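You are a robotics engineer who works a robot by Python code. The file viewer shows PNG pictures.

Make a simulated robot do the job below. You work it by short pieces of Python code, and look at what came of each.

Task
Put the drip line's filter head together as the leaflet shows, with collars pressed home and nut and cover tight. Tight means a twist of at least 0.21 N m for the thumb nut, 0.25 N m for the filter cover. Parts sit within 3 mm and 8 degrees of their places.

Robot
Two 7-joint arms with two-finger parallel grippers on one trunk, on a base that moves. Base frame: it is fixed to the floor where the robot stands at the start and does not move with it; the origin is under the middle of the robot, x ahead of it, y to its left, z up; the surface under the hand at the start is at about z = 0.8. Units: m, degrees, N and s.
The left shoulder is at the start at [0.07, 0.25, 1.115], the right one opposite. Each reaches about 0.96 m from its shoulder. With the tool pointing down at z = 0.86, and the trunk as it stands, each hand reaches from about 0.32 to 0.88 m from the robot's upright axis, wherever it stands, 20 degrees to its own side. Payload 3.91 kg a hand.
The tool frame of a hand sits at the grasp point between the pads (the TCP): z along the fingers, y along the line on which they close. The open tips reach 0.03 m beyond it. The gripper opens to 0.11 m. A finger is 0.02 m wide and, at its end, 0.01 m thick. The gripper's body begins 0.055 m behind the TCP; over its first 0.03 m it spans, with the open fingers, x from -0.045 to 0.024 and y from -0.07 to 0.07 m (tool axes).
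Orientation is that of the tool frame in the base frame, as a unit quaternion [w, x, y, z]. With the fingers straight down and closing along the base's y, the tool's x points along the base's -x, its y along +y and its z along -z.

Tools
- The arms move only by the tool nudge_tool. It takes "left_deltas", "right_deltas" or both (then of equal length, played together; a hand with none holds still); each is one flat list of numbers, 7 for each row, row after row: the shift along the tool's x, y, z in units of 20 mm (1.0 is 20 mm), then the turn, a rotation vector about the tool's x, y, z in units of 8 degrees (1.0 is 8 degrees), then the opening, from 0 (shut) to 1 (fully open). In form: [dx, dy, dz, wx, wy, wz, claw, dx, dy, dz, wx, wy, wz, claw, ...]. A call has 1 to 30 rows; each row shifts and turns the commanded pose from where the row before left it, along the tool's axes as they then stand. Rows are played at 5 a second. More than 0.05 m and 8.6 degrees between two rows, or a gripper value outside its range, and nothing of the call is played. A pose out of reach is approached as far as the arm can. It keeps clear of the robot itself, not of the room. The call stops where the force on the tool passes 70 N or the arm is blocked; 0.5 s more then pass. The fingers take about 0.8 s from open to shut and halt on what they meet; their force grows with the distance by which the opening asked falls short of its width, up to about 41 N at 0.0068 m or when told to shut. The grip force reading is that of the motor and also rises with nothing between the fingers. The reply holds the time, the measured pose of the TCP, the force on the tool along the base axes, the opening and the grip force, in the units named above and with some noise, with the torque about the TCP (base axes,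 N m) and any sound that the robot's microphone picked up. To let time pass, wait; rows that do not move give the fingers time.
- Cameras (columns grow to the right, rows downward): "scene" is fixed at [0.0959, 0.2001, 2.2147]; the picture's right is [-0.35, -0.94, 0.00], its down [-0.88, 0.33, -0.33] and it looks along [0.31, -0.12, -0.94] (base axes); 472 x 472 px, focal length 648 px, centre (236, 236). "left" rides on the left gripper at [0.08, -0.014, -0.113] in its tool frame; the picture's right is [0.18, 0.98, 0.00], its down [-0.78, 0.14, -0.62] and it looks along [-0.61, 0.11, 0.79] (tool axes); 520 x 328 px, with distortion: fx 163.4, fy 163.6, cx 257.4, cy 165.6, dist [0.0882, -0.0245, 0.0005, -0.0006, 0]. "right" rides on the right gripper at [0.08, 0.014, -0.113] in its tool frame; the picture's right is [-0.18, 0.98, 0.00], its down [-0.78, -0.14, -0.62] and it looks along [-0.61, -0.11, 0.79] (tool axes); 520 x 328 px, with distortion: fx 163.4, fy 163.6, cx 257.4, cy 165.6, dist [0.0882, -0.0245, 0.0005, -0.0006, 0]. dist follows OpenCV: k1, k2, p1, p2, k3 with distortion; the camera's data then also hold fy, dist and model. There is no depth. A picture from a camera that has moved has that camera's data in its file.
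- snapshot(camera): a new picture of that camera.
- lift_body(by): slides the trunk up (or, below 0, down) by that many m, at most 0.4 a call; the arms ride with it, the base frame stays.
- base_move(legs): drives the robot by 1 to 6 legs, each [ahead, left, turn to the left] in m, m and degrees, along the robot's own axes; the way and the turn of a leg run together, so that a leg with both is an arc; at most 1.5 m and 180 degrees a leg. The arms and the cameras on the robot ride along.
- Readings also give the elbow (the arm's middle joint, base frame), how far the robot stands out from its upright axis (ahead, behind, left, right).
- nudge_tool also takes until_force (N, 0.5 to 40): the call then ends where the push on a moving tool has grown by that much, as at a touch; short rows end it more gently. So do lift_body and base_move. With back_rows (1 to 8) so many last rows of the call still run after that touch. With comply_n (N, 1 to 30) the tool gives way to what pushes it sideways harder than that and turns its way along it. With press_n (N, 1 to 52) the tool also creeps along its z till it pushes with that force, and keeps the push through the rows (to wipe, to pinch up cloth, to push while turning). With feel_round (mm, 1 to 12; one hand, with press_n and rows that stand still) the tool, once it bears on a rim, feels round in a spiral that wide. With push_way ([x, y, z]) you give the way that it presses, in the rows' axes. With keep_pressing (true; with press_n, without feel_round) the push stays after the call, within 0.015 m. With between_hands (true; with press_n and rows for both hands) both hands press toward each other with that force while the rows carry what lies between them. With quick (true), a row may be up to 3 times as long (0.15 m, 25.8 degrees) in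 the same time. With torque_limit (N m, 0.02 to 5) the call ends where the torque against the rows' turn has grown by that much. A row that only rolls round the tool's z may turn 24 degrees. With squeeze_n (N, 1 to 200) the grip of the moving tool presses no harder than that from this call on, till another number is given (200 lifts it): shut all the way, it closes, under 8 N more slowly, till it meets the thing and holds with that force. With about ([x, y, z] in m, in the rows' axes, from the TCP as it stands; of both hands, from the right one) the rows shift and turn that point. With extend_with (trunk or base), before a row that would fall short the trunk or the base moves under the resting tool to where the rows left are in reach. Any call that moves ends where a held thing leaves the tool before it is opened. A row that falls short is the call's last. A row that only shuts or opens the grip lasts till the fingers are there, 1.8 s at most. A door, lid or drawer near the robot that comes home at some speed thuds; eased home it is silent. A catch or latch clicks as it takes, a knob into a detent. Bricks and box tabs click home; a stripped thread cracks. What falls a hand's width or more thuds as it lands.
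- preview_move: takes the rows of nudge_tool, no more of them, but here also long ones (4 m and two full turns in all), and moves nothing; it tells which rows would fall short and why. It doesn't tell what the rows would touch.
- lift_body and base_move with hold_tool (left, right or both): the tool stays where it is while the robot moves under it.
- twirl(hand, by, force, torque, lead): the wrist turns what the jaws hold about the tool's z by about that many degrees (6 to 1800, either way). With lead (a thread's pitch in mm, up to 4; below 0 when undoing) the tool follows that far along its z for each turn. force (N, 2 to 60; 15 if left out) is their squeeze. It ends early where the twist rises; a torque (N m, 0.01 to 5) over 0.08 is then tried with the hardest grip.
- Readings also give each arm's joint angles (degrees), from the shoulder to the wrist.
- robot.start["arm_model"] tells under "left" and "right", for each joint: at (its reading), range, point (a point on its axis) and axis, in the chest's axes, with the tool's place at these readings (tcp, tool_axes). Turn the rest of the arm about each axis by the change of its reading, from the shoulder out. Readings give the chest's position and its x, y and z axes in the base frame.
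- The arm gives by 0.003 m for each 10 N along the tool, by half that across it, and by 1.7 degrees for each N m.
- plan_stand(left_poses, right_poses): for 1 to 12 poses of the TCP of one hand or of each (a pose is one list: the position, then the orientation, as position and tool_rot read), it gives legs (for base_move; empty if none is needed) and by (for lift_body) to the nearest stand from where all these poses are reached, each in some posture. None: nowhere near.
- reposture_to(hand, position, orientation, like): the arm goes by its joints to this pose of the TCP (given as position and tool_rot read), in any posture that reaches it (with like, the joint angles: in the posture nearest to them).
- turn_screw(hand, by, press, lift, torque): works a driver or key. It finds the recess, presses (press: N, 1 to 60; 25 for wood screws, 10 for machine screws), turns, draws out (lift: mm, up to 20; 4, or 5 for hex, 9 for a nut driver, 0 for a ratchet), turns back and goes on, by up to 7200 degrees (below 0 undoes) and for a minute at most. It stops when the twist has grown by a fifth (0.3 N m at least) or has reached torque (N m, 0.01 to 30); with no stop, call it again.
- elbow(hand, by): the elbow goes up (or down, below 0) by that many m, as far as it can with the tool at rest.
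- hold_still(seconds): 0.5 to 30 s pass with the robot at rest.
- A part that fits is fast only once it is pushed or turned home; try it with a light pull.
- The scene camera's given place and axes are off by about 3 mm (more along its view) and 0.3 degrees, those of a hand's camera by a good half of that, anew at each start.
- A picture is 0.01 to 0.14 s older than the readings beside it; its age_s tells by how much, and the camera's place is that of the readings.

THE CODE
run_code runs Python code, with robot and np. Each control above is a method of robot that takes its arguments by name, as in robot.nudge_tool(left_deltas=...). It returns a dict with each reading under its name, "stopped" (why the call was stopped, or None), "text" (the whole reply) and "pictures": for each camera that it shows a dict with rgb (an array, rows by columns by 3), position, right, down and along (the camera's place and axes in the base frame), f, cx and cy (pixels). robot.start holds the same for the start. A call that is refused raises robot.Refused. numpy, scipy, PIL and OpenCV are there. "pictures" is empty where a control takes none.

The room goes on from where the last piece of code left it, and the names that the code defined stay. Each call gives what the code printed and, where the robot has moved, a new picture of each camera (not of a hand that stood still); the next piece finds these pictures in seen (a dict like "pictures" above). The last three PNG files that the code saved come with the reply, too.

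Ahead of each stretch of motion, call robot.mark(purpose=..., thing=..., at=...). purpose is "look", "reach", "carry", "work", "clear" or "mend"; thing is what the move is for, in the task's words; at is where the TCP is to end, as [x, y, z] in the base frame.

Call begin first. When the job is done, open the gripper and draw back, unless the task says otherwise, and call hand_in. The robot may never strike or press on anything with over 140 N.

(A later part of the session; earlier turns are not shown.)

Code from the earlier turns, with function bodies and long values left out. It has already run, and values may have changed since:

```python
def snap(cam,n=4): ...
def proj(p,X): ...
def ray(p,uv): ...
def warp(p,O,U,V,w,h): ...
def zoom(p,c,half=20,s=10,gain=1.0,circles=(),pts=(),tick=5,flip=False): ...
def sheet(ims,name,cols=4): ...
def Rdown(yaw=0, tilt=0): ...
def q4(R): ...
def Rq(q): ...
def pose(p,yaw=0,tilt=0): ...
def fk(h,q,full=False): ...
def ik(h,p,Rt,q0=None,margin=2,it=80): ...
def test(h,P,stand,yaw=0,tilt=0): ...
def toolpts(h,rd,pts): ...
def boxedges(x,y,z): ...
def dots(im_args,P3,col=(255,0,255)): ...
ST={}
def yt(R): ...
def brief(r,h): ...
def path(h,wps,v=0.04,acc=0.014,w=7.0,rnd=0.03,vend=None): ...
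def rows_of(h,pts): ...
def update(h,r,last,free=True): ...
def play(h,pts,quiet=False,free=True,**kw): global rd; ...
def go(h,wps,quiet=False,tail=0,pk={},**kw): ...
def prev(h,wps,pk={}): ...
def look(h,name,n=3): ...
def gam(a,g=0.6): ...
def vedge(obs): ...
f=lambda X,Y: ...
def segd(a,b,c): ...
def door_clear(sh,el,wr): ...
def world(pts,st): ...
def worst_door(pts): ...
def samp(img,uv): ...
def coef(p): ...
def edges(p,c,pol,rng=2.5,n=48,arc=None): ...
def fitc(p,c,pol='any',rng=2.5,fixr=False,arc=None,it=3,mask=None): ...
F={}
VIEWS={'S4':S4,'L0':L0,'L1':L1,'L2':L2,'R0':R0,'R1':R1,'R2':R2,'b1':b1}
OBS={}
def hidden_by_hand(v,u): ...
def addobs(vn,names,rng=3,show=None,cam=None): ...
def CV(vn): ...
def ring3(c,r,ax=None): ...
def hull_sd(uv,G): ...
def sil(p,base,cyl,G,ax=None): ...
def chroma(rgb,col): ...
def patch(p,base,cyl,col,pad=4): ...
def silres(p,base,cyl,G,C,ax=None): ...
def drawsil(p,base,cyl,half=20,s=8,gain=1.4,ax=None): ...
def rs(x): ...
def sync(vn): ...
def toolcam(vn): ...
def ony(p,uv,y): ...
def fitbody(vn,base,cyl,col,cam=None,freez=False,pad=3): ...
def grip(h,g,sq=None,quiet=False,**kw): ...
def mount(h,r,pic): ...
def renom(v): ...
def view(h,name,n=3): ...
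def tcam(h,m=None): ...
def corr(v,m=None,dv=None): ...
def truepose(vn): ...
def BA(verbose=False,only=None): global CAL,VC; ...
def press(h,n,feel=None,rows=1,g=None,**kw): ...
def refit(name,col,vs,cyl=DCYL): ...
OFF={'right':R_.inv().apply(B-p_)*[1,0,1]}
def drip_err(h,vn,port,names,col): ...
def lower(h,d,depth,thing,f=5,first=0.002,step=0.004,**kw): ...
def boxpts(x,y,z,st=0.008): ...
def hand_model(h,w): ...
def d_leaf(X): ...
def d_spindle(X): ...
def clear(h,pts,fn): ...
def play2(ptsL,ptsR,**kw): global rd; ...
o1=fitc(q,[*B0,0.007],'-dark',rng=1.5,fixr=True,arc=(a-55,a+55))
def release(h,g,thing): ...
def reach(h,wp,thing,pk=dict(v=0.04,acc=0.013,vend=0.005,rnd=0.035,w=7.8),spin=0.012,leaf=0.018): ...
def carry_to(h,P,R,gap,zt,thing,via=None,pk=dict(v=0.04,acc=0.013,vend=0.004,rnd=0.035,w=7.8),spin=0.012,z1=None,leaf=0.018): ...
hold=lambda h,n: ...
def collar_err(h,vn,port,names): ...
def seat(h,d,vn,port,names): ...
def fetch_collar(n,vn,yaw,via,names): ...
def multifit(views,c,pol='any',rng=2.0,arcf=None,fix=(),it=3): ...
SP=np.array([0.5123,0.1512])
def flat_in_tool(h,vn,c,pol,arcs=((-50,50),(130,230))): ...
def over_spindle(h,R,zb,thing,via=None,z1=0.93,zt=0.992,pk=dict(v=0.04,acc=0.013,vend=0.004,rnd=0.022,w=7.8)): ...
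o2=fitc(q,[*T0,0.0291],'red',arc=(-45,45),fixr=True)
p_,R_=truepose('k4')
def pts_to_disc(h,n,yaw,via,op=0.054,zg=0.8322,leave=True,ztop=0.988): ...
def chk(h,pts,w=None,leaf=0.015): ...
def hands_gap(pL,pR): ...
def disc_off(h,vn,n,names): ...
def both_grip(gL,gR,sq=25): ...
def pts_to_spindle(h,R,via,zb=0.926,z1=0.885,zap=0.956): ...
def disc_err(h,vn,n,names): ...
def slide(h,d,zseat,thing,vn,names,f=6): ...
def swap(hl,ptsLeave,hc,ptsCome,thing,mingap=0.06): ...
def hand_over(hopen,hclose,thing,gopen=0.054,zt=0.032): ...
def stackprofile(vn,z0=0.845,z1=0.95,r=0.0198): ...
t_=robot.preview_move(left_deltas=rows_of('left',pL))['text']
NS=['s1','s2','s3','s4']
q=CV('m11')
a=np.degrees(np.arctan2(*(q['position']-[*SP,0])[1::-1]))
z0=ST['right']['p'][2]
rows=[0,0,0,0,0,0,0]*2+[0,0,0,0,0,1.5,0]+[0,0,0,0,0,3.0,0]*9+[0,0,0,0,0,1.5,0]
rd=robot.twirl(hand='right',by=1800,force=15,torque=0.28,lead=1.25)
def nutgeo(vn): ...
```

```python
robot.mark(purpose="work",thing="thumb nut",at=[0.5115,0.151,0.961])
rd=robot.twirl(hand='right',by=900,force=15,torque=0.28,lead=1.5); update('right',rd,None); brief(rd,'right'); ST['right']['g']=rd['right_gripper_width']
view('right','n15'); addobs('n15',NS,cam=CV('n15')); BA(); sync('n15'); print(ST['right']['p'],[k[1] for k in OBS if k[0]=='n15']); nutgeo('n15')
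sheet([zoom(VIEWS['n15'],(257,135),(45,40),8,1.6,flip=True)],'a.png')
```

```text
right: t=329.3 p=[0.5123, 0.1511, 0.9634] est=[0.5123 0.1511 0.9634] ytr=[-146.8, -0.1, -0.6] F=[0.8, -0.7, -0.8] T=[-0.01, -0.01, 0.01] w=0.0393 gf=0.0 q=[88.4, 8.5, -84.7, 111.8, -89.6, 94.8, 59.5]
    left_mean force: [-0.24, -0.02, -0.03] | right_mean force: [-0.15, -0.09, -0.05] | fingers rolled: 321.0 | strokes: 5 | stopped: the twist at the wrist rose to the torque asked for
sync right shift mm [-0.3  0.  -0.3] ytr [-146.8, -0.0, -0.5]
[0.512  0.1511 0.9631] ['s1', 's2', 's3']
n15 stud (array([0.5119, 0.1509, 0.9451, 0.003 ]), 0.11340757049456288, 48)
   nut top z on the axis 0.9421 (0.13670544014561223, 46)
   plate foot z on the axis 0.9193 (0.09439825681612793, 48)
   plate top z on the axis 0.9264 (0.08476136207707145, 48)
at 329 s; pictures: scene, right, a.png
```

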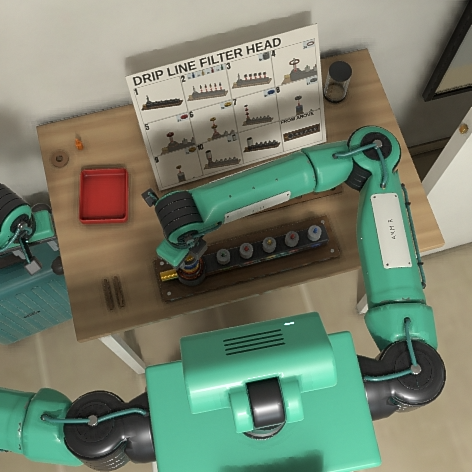

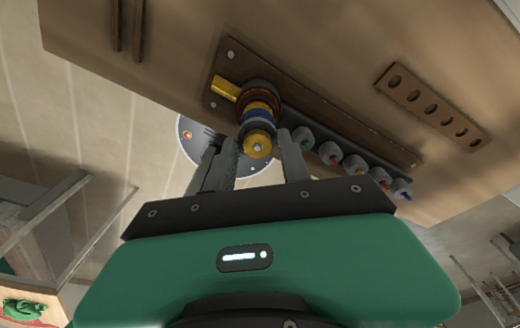

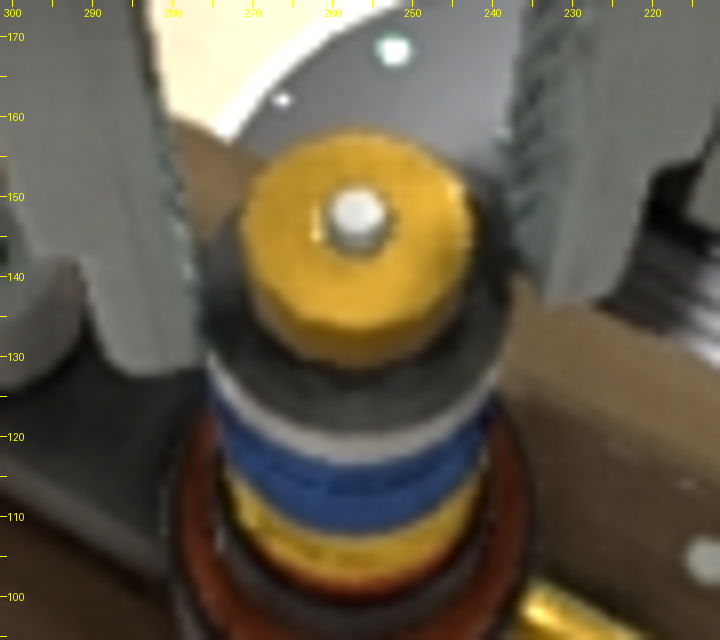

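```python
VIEWS['S5']=dict(snap('scene',8),cam='scene')
ctop=multifit(['rr1','n1','S5','R0'],[0.8267,-0.3385,0.8956,0.028],'dark',arcf=(100,260),rng=3)
ctop2=multifit(['rr1','n1','S5','R0'],ctop,'dark',rng=2)
cbot=multifit(['rr1','n1','n4','S5','R0','R1'],[0.8267,-0.3385,0.8002,0.028],'dark',arcf=(-70,70),rng=3,fix=(2,))
sheet([zoom(CV('rr1'),[0.8267,-0.3385,0.86],(80,60),5,1.5,circles=[ctop2,cbot],flip=True),zoom(CV('n1'),[0.8267,-0.3385,0.85],(100,75),4,1.5,circles=[ctop2,cbot],flip=True),zoom(CV('n4'),[0.8267,-0.3385,0.82],(66,50),6,1.5,circles=[ctop2,cbot],flip=True),zoom(CV('S5'),[0.8267,-0.3385,0.85],(40,30),10,1.5,circles=[ctop2,cbot])],'a.png',2)
for yaw in (90,80,100,110):
    for z in (0.885,0.9):
        P=np.array([ctop2[0],ctop2[1],z]); print(yaw,z,clear('right',[(P+[0,0,dz],Rdown(yaw),0.074) for dz in (0,0.02,0.04,0.08)],d_leaf))
```

```text
[ 0.8269 -0.3377  0.8995  0.0263] med 0.13 inl 155 / 159
[ 0.8246 -0.3364  0.8997  0.0278] med 0.25 inl 105 / 125
[ 0.8262 -0.3372  0.8002  0.0285] med 0.14 inl 260 / 266
90 0.885 {'body': 0.018, 'fing': 0.054, 'wrist': 0.024, 'cam': 0.095, 'j6': 0.01}
90 0.9 {'body': 0.018, 'fing': 0.054, 'wrist': 0.024, 'cam': 0.095, 'j6': 0.014}
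80 0.885 {'body': 0.013, 'fing': 0.045, 'wrist': 0.024, 'cam': 0.094, 'j6': 0.01}
80 0.9 {'body': 0.014, 'fing': 0.045, 'wrist': 0.024, 'cam': 0.095, 'j6': 0.014}
100 0.885 {'body': 0.012, 'fing': 0.052, 'wrist': 0.024, 'cam': 0.095, 'j6': 0.01}
100 0.9 {'body': 0.012, 'fing': 0.049, 'wrist': 0.024, 'cam': 0.095, 'j6': 0.014}
110 0.885 {'body': 0.004, 'fing': 0.045, 'wrist': 0.024, 'cam': 0.094, 'j6': 0.01}
110 0.9 {'body': 0.004, 'fing': 0.042, 'wrist': 0.024, 'cam': 0.094, 'j6': 0.014}
at 329 s; pictures: a.png
```

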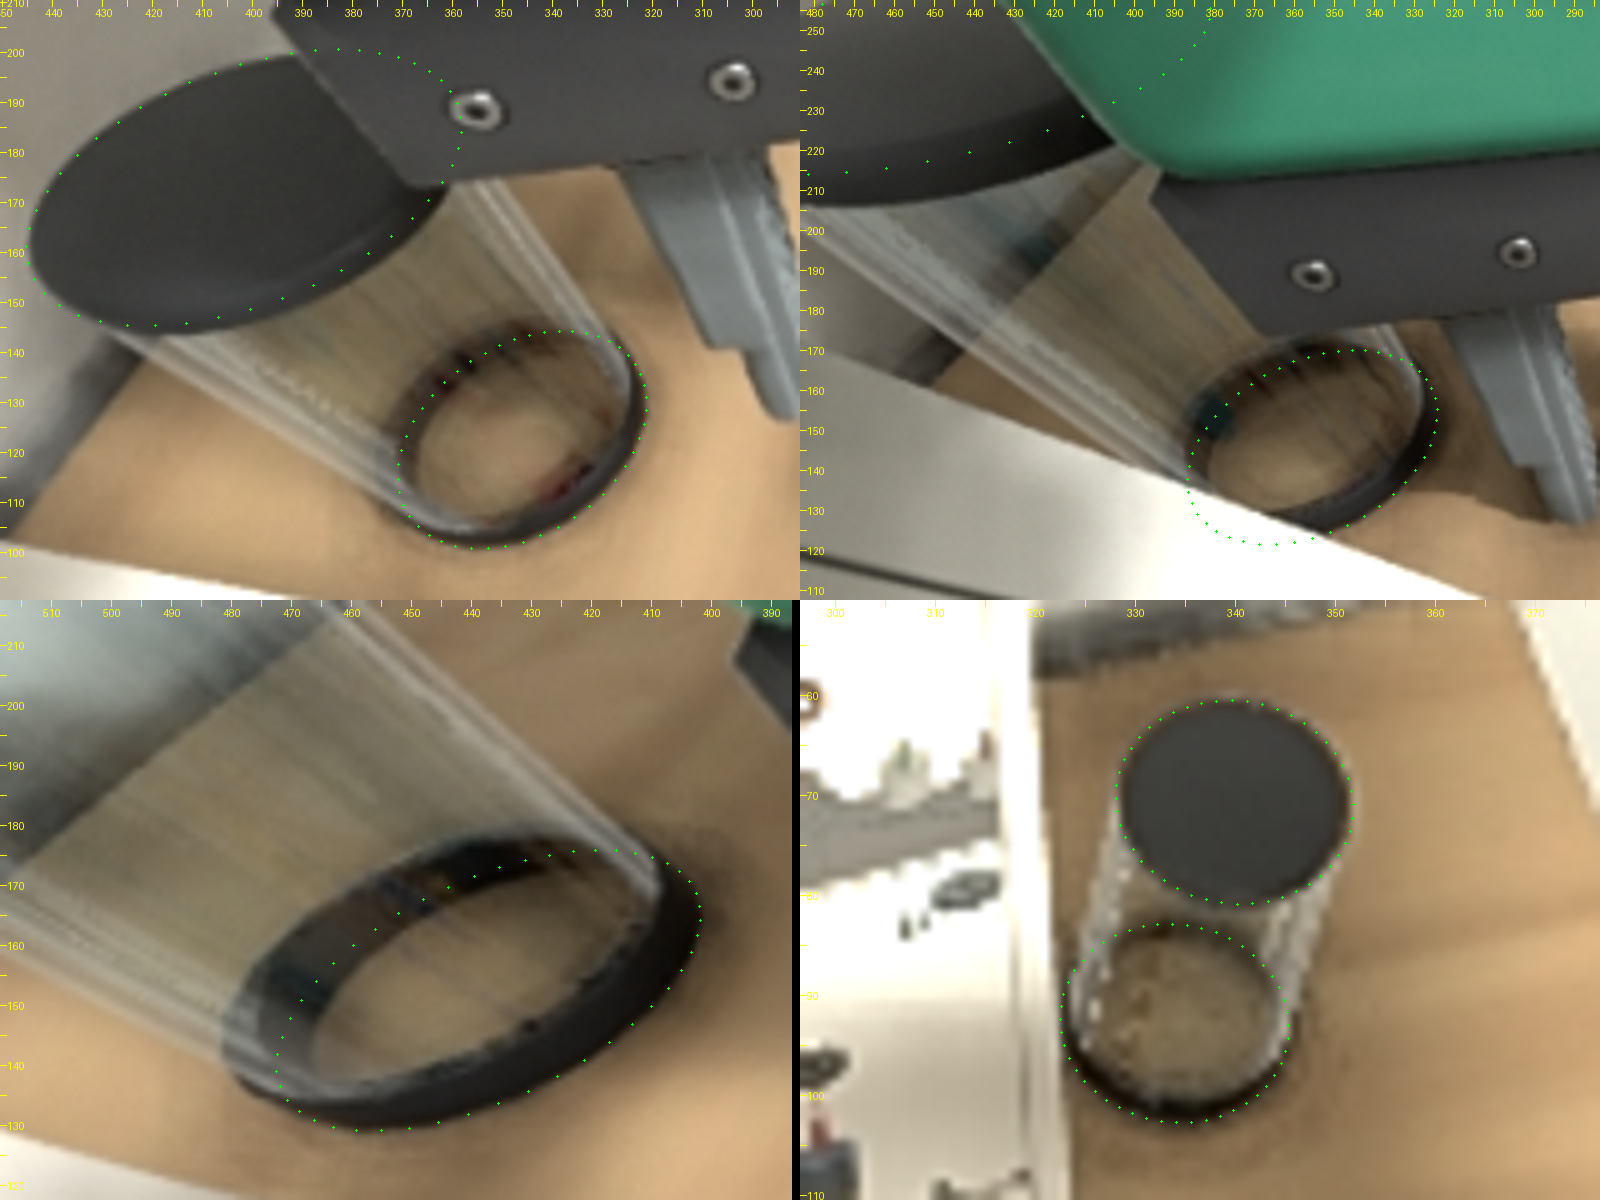

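```python
CVc=np.array([0.8265,-0.3375]); RC=Rdown(87.5); c=ST['right']['p']
wp=[([c[0],c[1],1.0],None,None),([0.64,-0.20,1.0],Rdown(-215),0.07),([0.79,-0.355,0.975],Rdown(-268),0.076),([CVc[0],CVc[1]-0.003,0.945],RC,None)]
pR=path('right',wp,v=0.045,acc=0.013,vend=0.005,rnd=0.04,w=7.8); chk('right',pR,leaf=0.015)
t_=robot.preview_move(right_deltas=rows_of('right',pR))['text']; print(t_); assert 'every row is in reach' in t_
robot.mark(purpose="reach",thing="filter cover",at=[float(a) for a in pR[-1][0]]); play('right',pR)
view('right','v1'); q=CV('v1'); p_,R_=truepose('v1'); ST['right']['p']=(ST['right']['p']+p_)/2
a=np.degrees(np.arctan2(*(q['position'][:2]-CVc)[::-1]))
o1=fitc(q,[*CVc,0.8993,0.0266],'dark',arc=(a+115,a+245),rng=4,fixr=True); o2=fitc(q,[*CVc,0.8002,0.0285],'dark',arc=(a-65,a+65),rng=4,fixr=True); print(o1,o2,p_)
sheet([zoom(q,[*CVc,0.87],(55,55),7,1.5,circles=[o1[0],o2[0]],flip=True),zoom(dict(snap('scene',4),cam='scene'),(335,60),55,7,1.2)],'a.png')
```

```text
right 22 rows; leaflet 0.013 spindle {'body': 0.074, 'fing': 0.012, 'wrist': 0.142, 'cam': 0.151, 'j6': 0.154} door 0.119
Traceback (most recent call last):
  File "code95", line 4, in <module>
    pR=path('right',wp,v=0.045,acc=0.013,vend=0.005,rnd=0.04,w=7.8); chk('right',pR,leaf=0.015)
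                                                                     ~~~^^^^^^^^^^^^^^^^^^^^^^^
  File "code74", line 13, in chk
    print(h,len(pts),'rows; leaflet',ca,'spindle',cb,'door',worst_door(pts) if h=='right' else ''); assert ca>leaf
                                                                                                           ^^^^^^^
AssertionError
at 329 s; pictures: none, as the robot has not moved
```

```python
wp=[([c[0],c[1],1.0],None,None),([0.63,-0.20,1.0],Rdown(-220),0.07),([0.76,-0.35,0.975],RC,0.076),([CVc[0],CVc[1]-0.004,0.945],RC,None)]
pR=path('right',wp,v=0.045,acc=0.013,vend=0.005,rnd=0.04,w=7.8); print(clear('right',pR,d_leaf)); chk('right',pR,leaf=0.015)
t_=robot.preview_move(right_deltas=rows_of('right',pR))['text']; print(t_); assert 'every row is in reach' in t_
robot.mark(purpose="reach",thing="filter cover",at=[float(a) for a in pR[-1][0]]); play('right',pR)
view('right','v1'); q=CV('v1'); p_,R_=truepose('v1'); ST['right']['p']=(ST['right']['p']+p_)/2
a=np.degrees(np.arctan2(*(q['position'][:2]-CVc)[::-1]))
o1=fitc(q,[*CVc,0.8993,0.0266],'dark',arc=(a+115,a+245),rng=4,fixr=True); o2=fitc(q,[*CVc,0.8002,0.0285],'dark',arc=(a-65,a+65),rng=4,fixr=True); print(o1,o2,p_)
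sheet([zoom(q,[*CVc,0.87],(55,55),7,1.5,circles=[o1[0],o2[0]],flip=True),zoom(dict(snap('scene',4),cam='scene'),(335,60),55,7,1.2)],'a.png')
```

```text
{'body': 0.024, 'fing': 0.025, 'wrist': 0.032, 'cam': 0.105, 'j6': 0.041}
right 23 rows; leaflet 0.024 spindle {'body': 0.074, 'fing': 0.012, 'wrist': 0.143, 'cam': 0.151, 'j6': 0.154} door 0.112
every row is in reach
right: t=334.7 p=[0.8244, -0.344, 0.9428] est=[ 0.8258 -0.3423  0.9443] ytr=[87.2, 0.1, -0.1] F=[0.5, 0.5, 0.7] T=[-0.01, -0.01, -0.01] w=0.0757 gf=0.0 q=[89.2, 27.0, -83.2, 40.1, -95.3, 93.3, 95.0]
    right joints allow a turn about the tool's z of: [70.0, -260.0]
(array([ 0.8259, -0.3376,  0.8993,  0.0266]), 0.11436581427498765, 47) (array([ 0.826 , -0.3377,  0.8002,  0.0285]), 0.07945438575555269, 46) [ 0.8245 -0.343   0.9436]
at 335 s; pictures: scene, right, a.png
```

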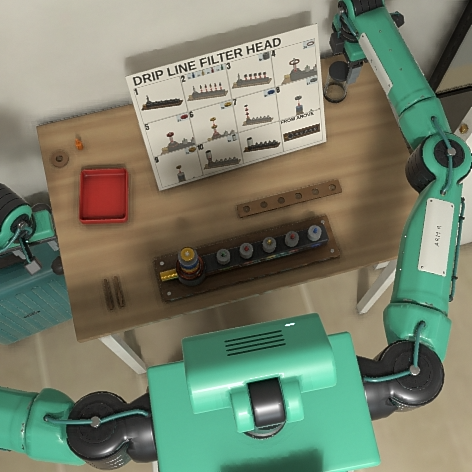

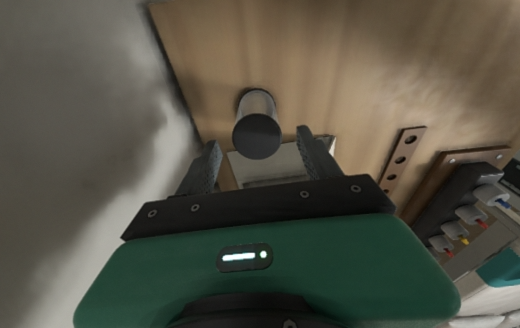

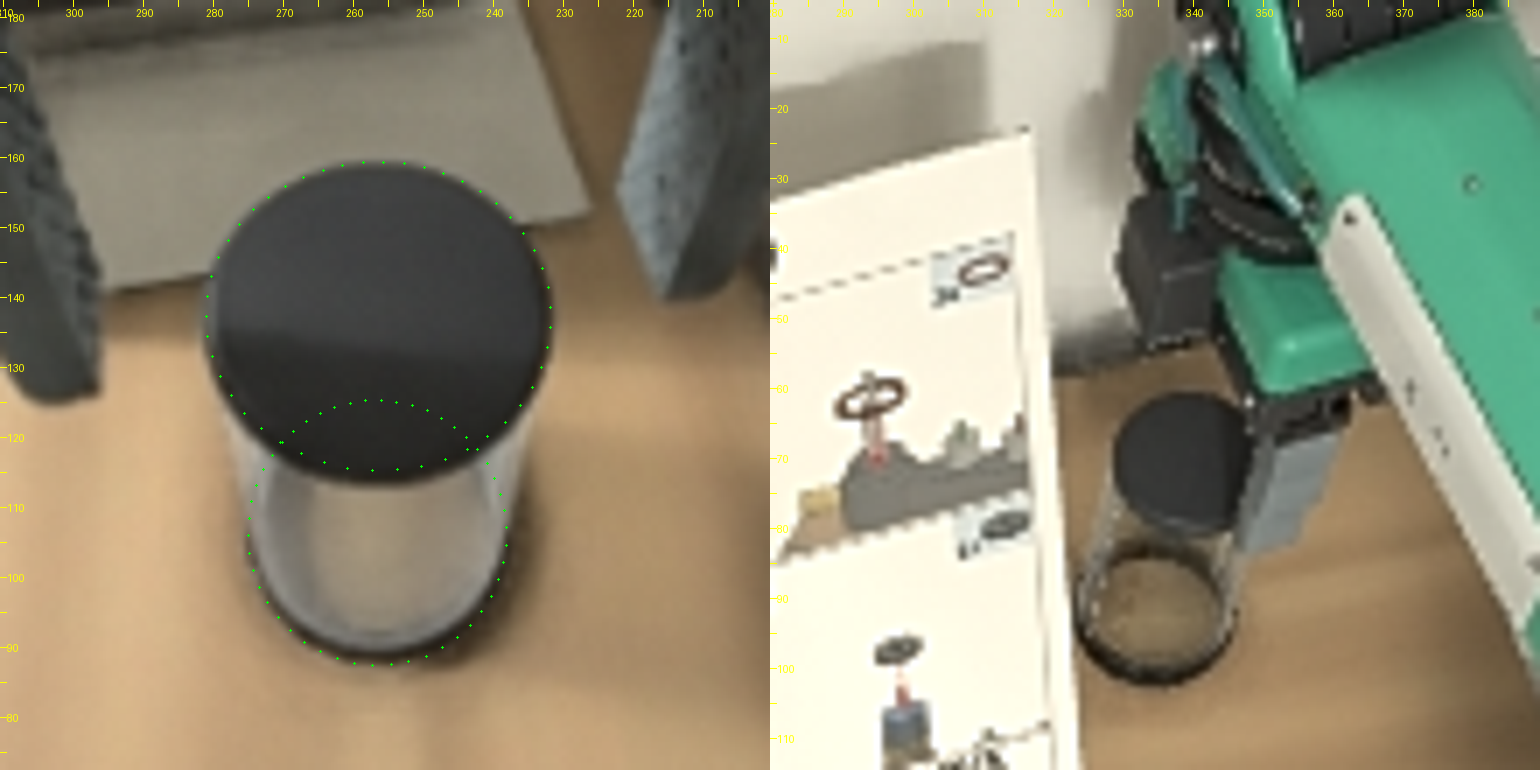

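```python
ST['right']['p'],ST['right']['R']=p_,R_; ST['right']['n']=5; CVc=np.array([0.826,-0.3377])
robot.mark(purpose="reach",thing="filter cover",at=[0.826,-0.3377,0.9])
go('right',[([*CVc,0.928],RC,0.072),([*CVc,0.90],None,None)],pk=dict(v=0.016,acc=0.007,vend=0.004))
view('right','v2'); q=CV('v2'); p_,R_=truepose('v2')
o1=fitc(q,[*CVc,0.8993,0.0266],'dark',arc=(a+125,a+235),rng=4,fixr=True); o2=fitc(q,[*CVc,0.8002,0.0285],'dark',arc=(a-65,a+65),rng=4,fixr=True); print(o1,o2,p_)
print('top in tool',R_.inv().apply(o1[0][:3]-p_),'bottom in tool',R_.inv().apply(o2[0][:3]-p_))
sheet([zoom(q,[*CVc,0.87],(55,55),7,1.5,circles=[o1[0],o2[0]],flip=True),zoom(dict(snap('scene',4),cam='scene'),(335,60),55,7,1.2)],'a.png')
```

```text
right: t=336.0 p=[0.8272, -0.3379, 0.9001] est=[ 0.8262 -0.3377  0.9   ] ytr=[87.9, 0.1, 0.1] F=[0.1, -0.3, 0.7] T=[-0.02, 0.02, -0.05] w=0.0714 gf=0.1 q=[85.9, 26.5, -83.6, 39.9, -95.8, 89.9, 94.8]
    right joints allow a turn about the tool's z of: [70.0, -260.0]
(array([ 0.8264, -0.3386,  0.8993,  0.0266]), 0.13096928785595002, 48) (array([ 0.8267, -0.3385,  0.8002,  0.0285]), 0.09500320553447195, 41) [ 0.8266 -0.3383  0.8995]
top in tool [0.0003 0.0002 0.0002] bottom in tool [ 0.0003 -0.0002  0.0993]
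at 336 s; pictures: scene, right, a.png
```

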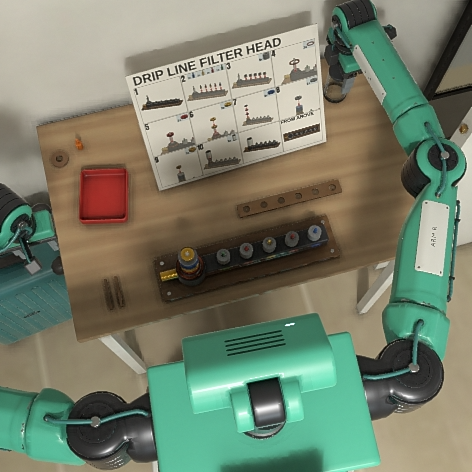

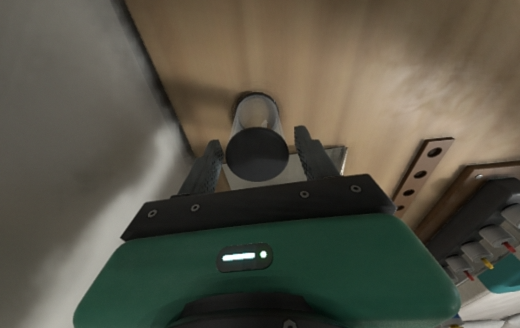

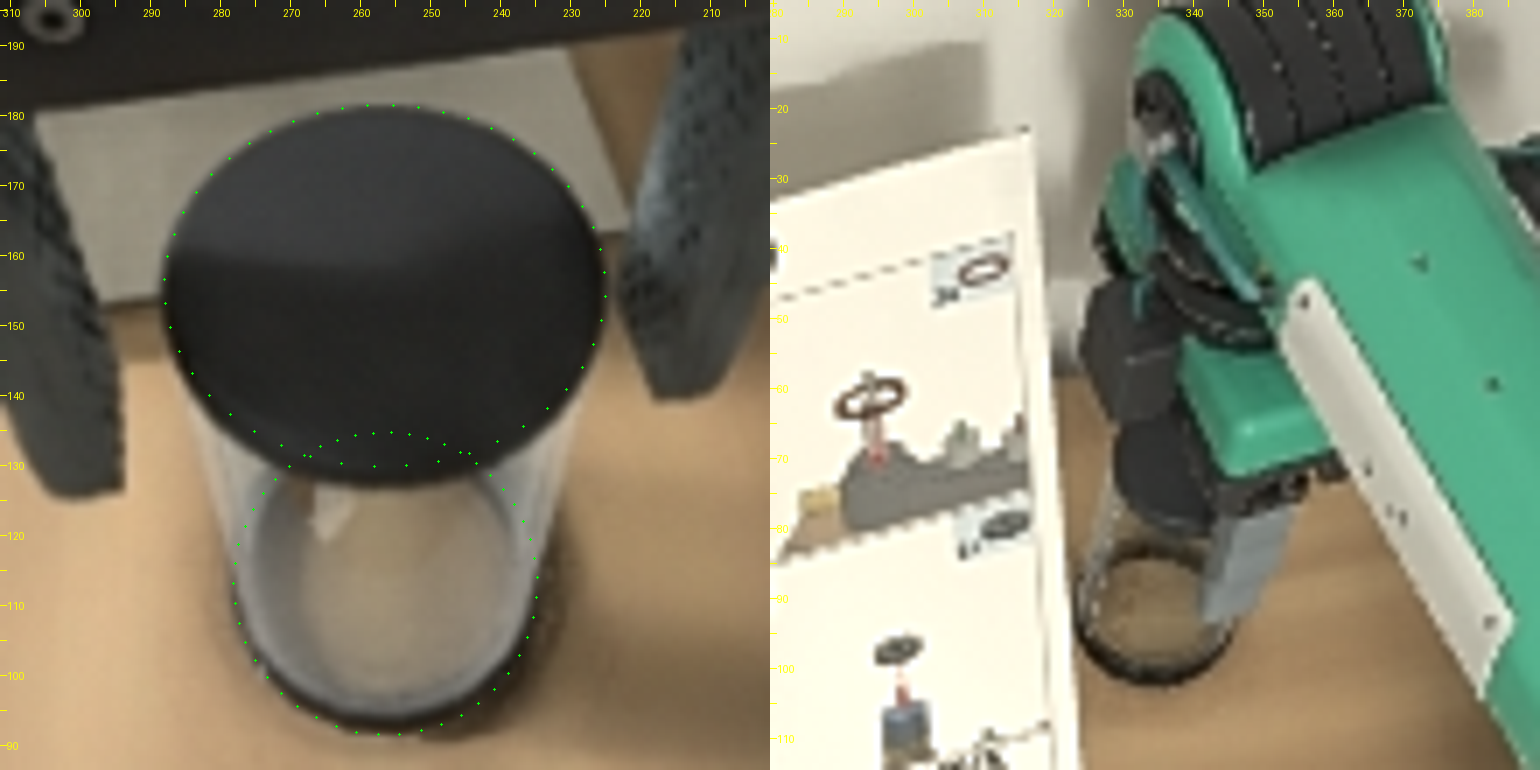

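```python
ST['right']['p'],ST['right']['R']=p_,R_; ST['right']['n']=5
OFF['right']=np.array([0.0003,0,0.0993])
robot.mark(purpose="reach",thing="filter cover",at=[float(a) for a in p_])
grip('right',0.0,25); assert 0.052<rd['right_gripper_width']<0.059
RS=Rdown(-100); top_=np.array([*SP,0.958])-RS.apply(OFF['right']); c=ST['right']['p']
wp=[(c+[0,-0.002,0.03],None,None),([0.76,-0.345,0.96],RC,None),([0.60,-0.17,1.05],Rdown(-195),None),([top_[0]+0.015,top_[1]-0.07,top_[2]+0.012],Rdown(-112),None),(top_+[0,0,0.016],RS,None),(top_,None,None)]
pR=path('right',wp,v=0.045,acc=0.013,vend=0.007,rnd=0.035,w=8.2); chk('right',pR,0.056)
print([((a+b.apply(OFF['right'])-[*SP,0])*1e3).round(0).tolist() for a,b,_ in pR[-10:]])
pR2=[(top_-[0,0,z],RS,0.0) for z in (0.012,0.026,0.042,0.058,0.072,0.081,0.084)]
print(len(pR),robot.preview_move(right_deltas=rows_of('right',(pR+pR2)[:30]))['text'],hands_gap(hold('left',1),pR))
```

```text
right: t=337.2 p=[0.8275, -0.3374, 0.9] est=[ 0.8268 -0.3381  0.8996] ytr=[87.7, 0.2, 0.0] F=[0.3, -0.8, -0.8] T=[-0.03, 0.03, -0.02] w=0.0542 gf=23.2 q=[86.0, 26.4, -83.5, 39.6, -95.7, 89.9, 94.7]
    left_mean force: [0.03, 0.09, -0.29] | right_mean force: [-0.08, 0.15, 0.37] | right joints allow a turn about the tool's z of: [70.0, -260.0]
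right 28 rows; leaflet 0.018 spindle {'body': 0.159, 'fing': 0.082, 'wrist': 0.227, 'cam': 0.227, 'j6': 0.239} door 0.112
[[50.0, -191.0, 961.0], [43.0, -167.0, 963.0], [36.0, -143.0, 964.0], [29.0, -118.0, 966.0], [22.0, -94.0, 968.0], [15.0, -67.0, 970.0], [7.0, -34.0, 972.0], [2.0, -8.0, 974.0], [0.0, 0.0, 965.0], [0.0, 0.0, 958.0]]
28 every row is in reach 0.128
at 337 s; pictures: scene, right
```

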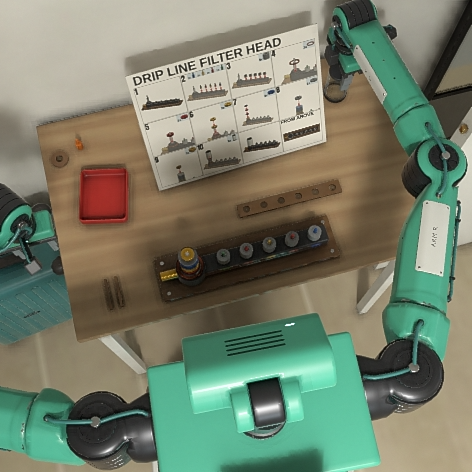

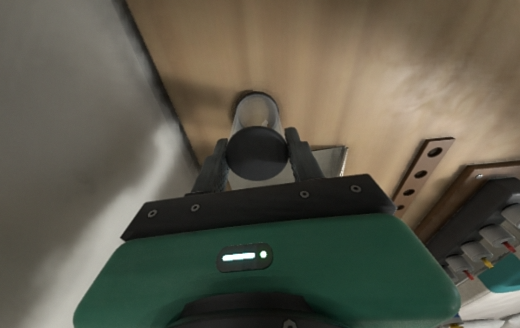

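```python
pR=pR+[(top_-[0,0,z],RS,0.0) for z in (0.011,0.021)]
robot.mark(purpose="carry",thing="filter cover",at=[float(a) for a in pR[-1][0]]); play('right',pR)
def cover_err(vn):
    view('right',vn); addobs(vn,NS,cam=CV(vn)); BA(); sync(vn); q=CV(vn); p_,R_=truepose(vn); B0=p_+R_.apply(OFF['right']); a=np.degrees(np.arctan2(*(q['position']-B0)[1::-1]))
    o1=fitc(q,[*(p_+R_.apply([0.0003,0,0.0002])),0.0266],'any',arc=(a+125,a+235),rng=2,fixr=True); o2=fitc(q,[*B0,0.0285],'dark',arc=(a-65,a+65),rng=2,fixr=True)
    print([k[1] for k in OBS if k[0]==vn],'bottom',B0,'top fit',o1,'rim fit',o2,'\n in tool',[R_.inv().apply(o[0][:3]-p_) for o in (o1,o2) if o])
    sheet([zoom(q,B0+[0,0,0.02],(50,55),7,1.8,circles=[[*B0,0.0285],[*SP,0.852,0.0287]],flip=True),zoom(q,B0+[0,0,0.02],(50,55),7,1.8,flip=True)],'a.png'); return SP-B0[:2]
print(cover_err('v3'))
```

```text
right: t=343.5 p=[0.5134, 0.1526, 1.0361] est=[0.5126 0.1515 1.0362] ytr=[-100.4, -0.3, -0.0] F=[1.2, 0.4, -1.2] T=[-0.01, 0.01, 0.01] w=0.0539 gf=22.3 q=[98.6, 8.0, -81.4, 109.4, -79.0, 95.9, 12.5]
    right joints allow a turn about the tool's z of: [210.0, -180.0]
sync right shift mm [0.4 1.8 0.6] ytr [-100.4, -0.4, 0.0]
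['s1', 's2'] bottom [0.5132 0.1542 0.9375] top fit (array([0.514 , 0.1561, 1.0366, 0.0266]), 0.144083579828776, 43) rim fit (array([0.5123, 0.1554, 0.9375, 0.0285]), 0.25397299230731446, 17) 
 in tool [array([0.003 , 0.0005, 0.0002]), array([ 0.0013, -0.0011,  0.0993])]
[-0.0009 -0.003 ]
at 344 s; pictures: scene, right, a.png
```

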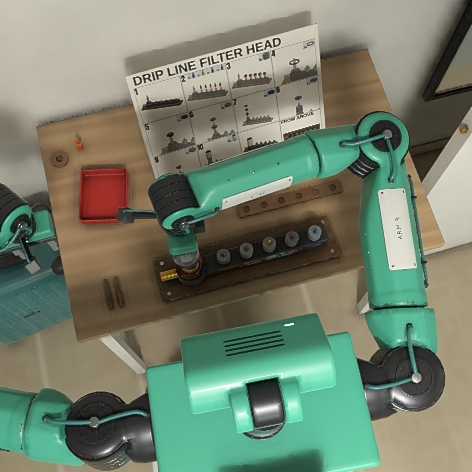

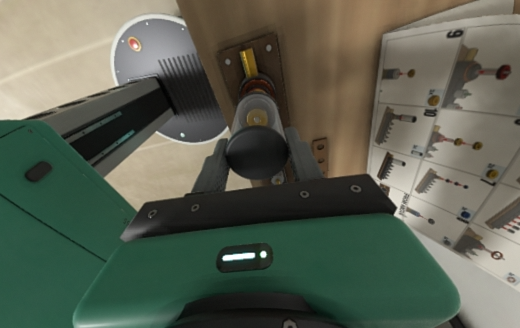

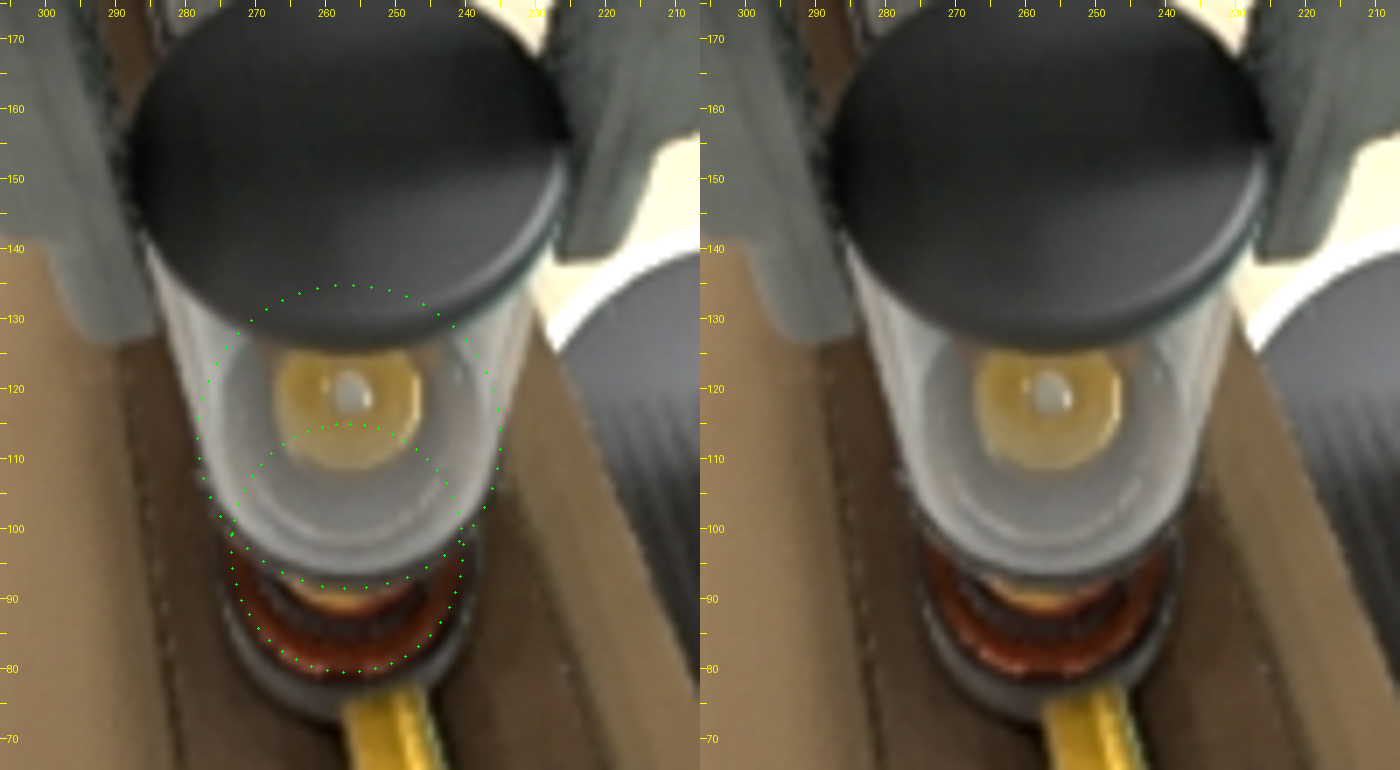

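```python
import inspect
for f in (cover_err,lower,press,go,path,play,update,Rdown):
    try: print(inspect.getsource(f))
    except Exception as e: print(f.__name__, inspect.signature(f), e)
print(ST['right'], OFF['right'], SP)
print(brief(rd) if True else '')
```

```text
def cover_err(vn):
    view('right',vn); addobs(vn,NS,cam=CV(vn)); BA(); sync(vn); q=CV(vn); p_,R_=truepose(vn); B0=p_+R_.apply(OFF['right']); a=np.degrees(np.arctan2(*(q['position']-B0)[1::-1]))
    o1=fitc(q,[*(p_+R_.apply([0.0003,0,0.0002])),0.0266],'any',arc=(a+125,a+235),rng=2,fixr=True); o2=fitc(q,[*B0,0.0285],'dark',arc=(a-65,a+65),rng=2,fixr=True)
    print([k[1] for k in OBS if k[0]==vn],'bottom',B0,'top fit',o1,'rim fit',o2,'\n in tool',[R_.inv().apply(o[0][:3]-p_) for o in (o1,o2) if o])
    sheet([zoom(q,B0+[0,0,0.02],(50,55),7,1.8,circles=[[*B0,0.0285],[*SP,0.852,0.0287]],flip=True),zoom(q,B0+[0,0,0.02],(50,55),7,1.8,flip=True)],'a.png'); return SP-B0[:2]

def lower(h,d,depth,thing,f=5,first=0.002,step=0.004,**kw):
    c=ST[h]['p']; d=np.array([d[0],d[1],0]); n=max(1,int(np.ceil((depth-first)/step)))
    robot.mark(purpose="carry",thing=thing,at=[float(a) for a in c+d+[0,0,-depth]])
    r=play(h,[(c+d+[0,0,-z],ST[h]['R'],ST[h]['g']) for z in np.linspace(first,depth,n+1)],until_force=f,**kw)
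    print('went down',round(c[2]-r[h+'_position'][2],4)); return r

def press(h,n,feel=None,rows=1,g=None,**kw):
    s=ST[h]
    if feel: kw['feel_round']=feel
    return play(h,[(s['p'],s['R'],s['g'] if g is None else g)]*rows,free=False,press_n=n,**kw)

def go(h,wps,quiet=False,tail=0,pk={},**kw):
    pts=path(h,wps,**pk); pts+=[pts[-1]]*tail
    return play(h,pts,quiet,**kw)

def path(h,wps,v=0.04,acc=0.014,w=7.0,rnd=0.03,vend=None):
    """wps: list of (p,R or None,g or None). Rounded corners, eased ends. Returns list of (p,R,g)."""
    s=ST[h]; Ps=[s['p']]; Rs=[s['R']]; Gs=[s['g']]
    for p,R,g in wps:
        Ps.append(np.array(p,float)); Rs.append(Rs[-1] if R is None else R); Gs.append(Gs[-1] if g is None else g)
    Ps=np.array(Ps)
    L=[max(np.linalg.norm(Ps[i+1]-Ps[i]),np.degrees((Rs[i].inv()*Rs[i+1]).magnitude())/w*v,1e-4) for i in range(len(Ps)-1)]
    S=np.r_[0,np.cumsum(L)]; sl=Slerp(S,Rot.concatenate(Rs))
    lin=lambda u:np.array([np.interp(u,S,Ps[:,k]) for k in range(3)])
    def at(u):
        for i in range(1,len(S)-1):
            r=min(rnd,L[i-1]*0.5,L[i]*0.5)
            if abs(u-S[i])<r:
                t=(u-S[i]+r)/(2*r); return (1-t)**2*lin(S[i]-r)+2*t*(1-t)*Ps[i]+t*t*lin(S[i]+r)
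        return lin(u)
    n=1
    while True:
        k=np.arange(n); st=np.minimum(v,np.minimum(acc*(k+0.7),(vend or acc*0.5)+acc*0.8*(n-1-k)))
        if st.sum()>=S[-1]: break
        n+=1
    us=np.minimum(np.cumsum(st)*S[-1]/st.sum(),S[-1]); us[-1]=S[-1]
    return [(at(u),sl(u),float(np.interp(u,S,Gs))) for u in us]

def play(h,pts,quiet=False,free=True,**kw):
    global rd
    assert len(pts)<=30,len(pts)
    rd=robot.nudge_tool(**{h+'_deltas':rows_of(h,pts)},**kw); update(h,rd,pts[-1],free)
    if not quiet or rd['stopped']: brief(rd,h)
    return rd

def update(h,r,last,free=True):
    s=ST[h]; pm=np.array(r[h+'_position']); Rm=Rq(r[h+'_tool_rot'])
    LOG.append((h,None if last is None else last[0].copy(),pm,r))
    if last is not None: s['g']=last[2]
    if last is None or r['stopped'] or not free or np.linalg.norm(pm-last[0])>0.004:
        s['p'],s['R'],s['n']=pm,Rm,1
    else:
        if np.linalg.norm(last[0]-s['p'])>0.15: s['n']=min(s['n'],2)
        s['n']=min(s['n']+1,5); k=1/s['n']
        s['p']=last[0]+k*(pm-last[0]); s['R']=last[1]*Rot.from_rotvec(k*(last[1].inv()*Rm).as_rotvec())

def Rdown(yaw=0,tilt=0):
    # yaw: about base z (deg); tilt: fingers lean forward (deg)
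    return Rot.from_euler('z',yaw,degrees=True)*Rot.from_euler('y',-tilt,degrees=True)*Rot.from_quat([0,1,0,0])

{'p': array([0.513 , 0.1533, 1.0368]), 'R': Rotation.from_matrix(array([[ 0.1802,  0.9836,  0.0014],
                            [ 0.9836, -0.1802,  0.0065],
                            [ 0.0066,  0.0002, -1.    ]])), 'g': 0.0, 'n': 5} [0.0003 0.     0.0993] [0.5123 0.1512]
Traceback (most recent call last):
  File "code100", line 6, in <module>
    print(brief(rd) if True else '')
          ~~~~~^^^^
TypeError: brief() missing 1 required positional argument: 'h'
at 344 s; pictures: none, as the robot has not moved
```

```python
s=ST['right']; RS=Rdown(-100.4)
B0=s['p']+s['R'].apply(OFF['right']); print(B0)
tgt=np.array([SP[0],SP[1],0.8745])-RS.apply(OFF['right']); print(tgt)
robot.mark(purpose="carry",thing="filter cover",at=[float(a) for a in tgt])
z0=s['p'][2]
pts=[(np.array([tgt[0],tgt[1],z]),RS,0.0) for z in np.r_[z0-0.003,np.linspace(z0-0.008,tgt[2],12)]]
play('right',pts,until_force=5)
print(cover_err('v4'))
```

```text
[0.5132 0.1542 0.9375]
[0.5122 0.1509 0.9738]
right: t=346.6 p=[0.5132, 0.1504, 0.9746] est=[0.5124 0.1508 0.974 ] ytr=[-100.4, 0.2, -0.1] F=[-0.1, 0.1, 0.1] T=[0.05, 0.0, -0.02] w=0.0539 gf=22.1 q=[93.8, 8.4, -86.7, 111.3, -85.1, 92.3, 12.9]
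    right joints allow a turn about the tool's z of: [160.0, -180.0]
sync right shift mm [ 0.5 -0.2 -0.1] ytr [-100.4, 0.2, -0.1]
['s1', 's2'] bottom [0.5128 0.1506 0.8745] top fit (array([0.514 , 0.1533, 0.9736, 0.0266]), 0.14172214290068302, 38) rim fit (array([0.5127, 0.1502, 0.8745, 0.0285]), 0.09124198414542367, 39) 
 in tool [array([0.0028, 0.0006, 0.0002]), array([-0.0001, -0.0001,  0.0993])]
[-0.0005  0.0006]
at 347 s; pictures: scene, right, a.png
```

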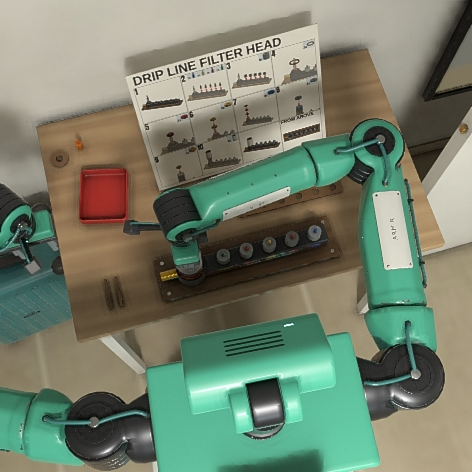

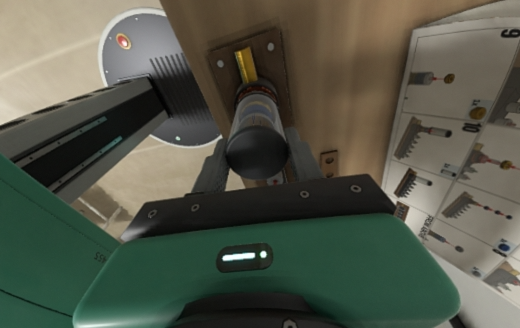

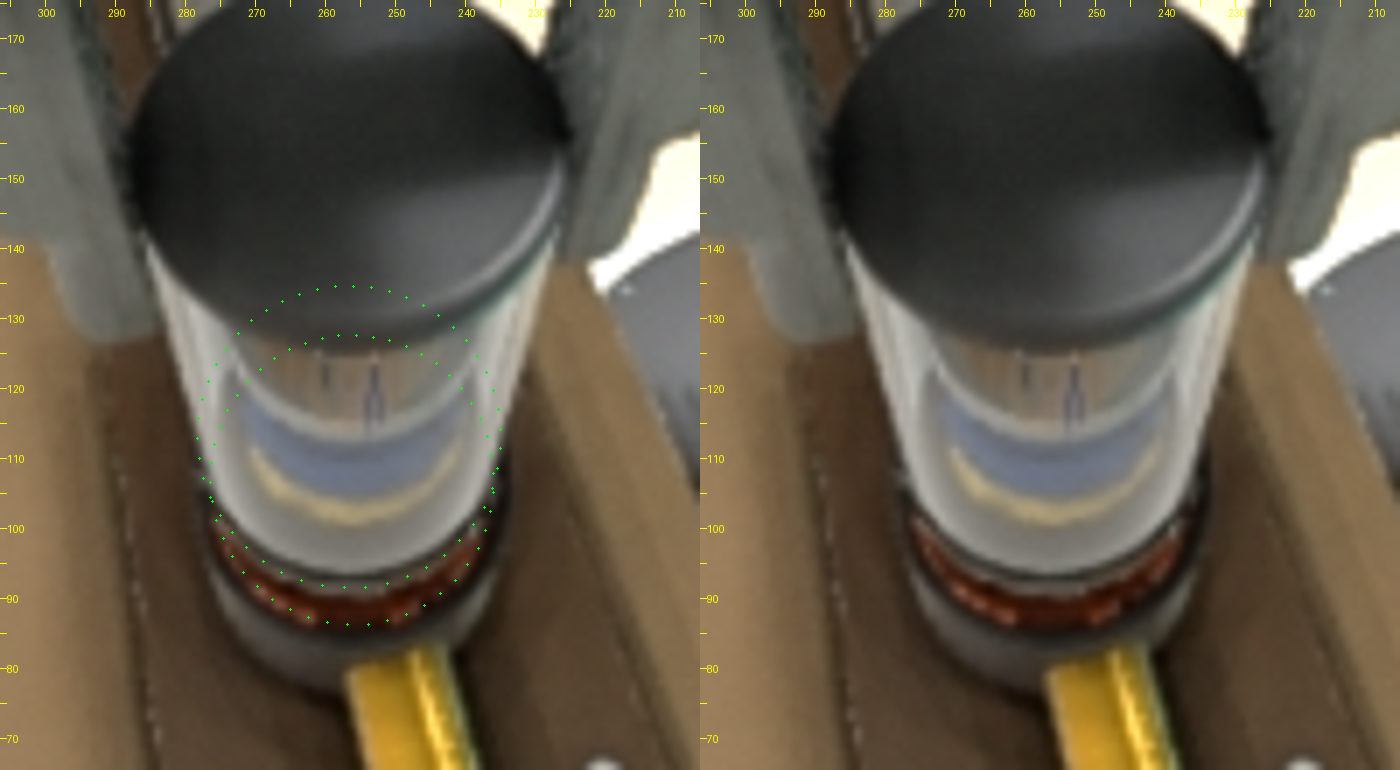

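```python
lower('right',[-0.0005,0.0006],0.021,"filter cover",f=4,first=0.002,step=0.003)
print('bottom',ST['right']['p']+ST['right']['R'].apply(OFF['right']))
print(cover_err('v5'))
```

```text
right: t=348.0 p=[0.512, 0.1497, 0.9667] est=[0.512  0.1497 0.9667] ytr=[-100.4, 0.3, -0.1] F=[0.6, -0.7, 0.6] T=[-0.07, 0.04, 0.0] w=0.0539 gf=22.3 q=[93.4, 8.4, -87.2, 111.5, -85.7, 92.0, 13.1]
    right joints allow a turn about the tool's z of: [160.0, -180.0] | stopped in row 5 (right hand): the force on the tool changed by as much as was asked; the commanded pose now lies on the row's line, as far along as the tool got
went down 0.0071
bottom [0.5117 0.1495 0.8674]
sync right shift mm [-0.   0.8  0.6] ytr [-100.4, 0.3, -0.1]
['s1', 's2'] bottom [0.5117 0.1503 0.868 ] top fit (array([0.513 , 0.1533, 0.9671, 0.0266]), 0.19233163728733932, 37) rim fit (array([0.5116, 0.1502, 0.868 , 0.0285]), 0.1508614765210503, 32) 
 in tool [array([0.003 , 0.0005, 0.0002]), array([ 0.0002, -0.0001,  0.0993])]
[0.0006 0.0009]
at 348 s; pictures: scene, right, a.png
```

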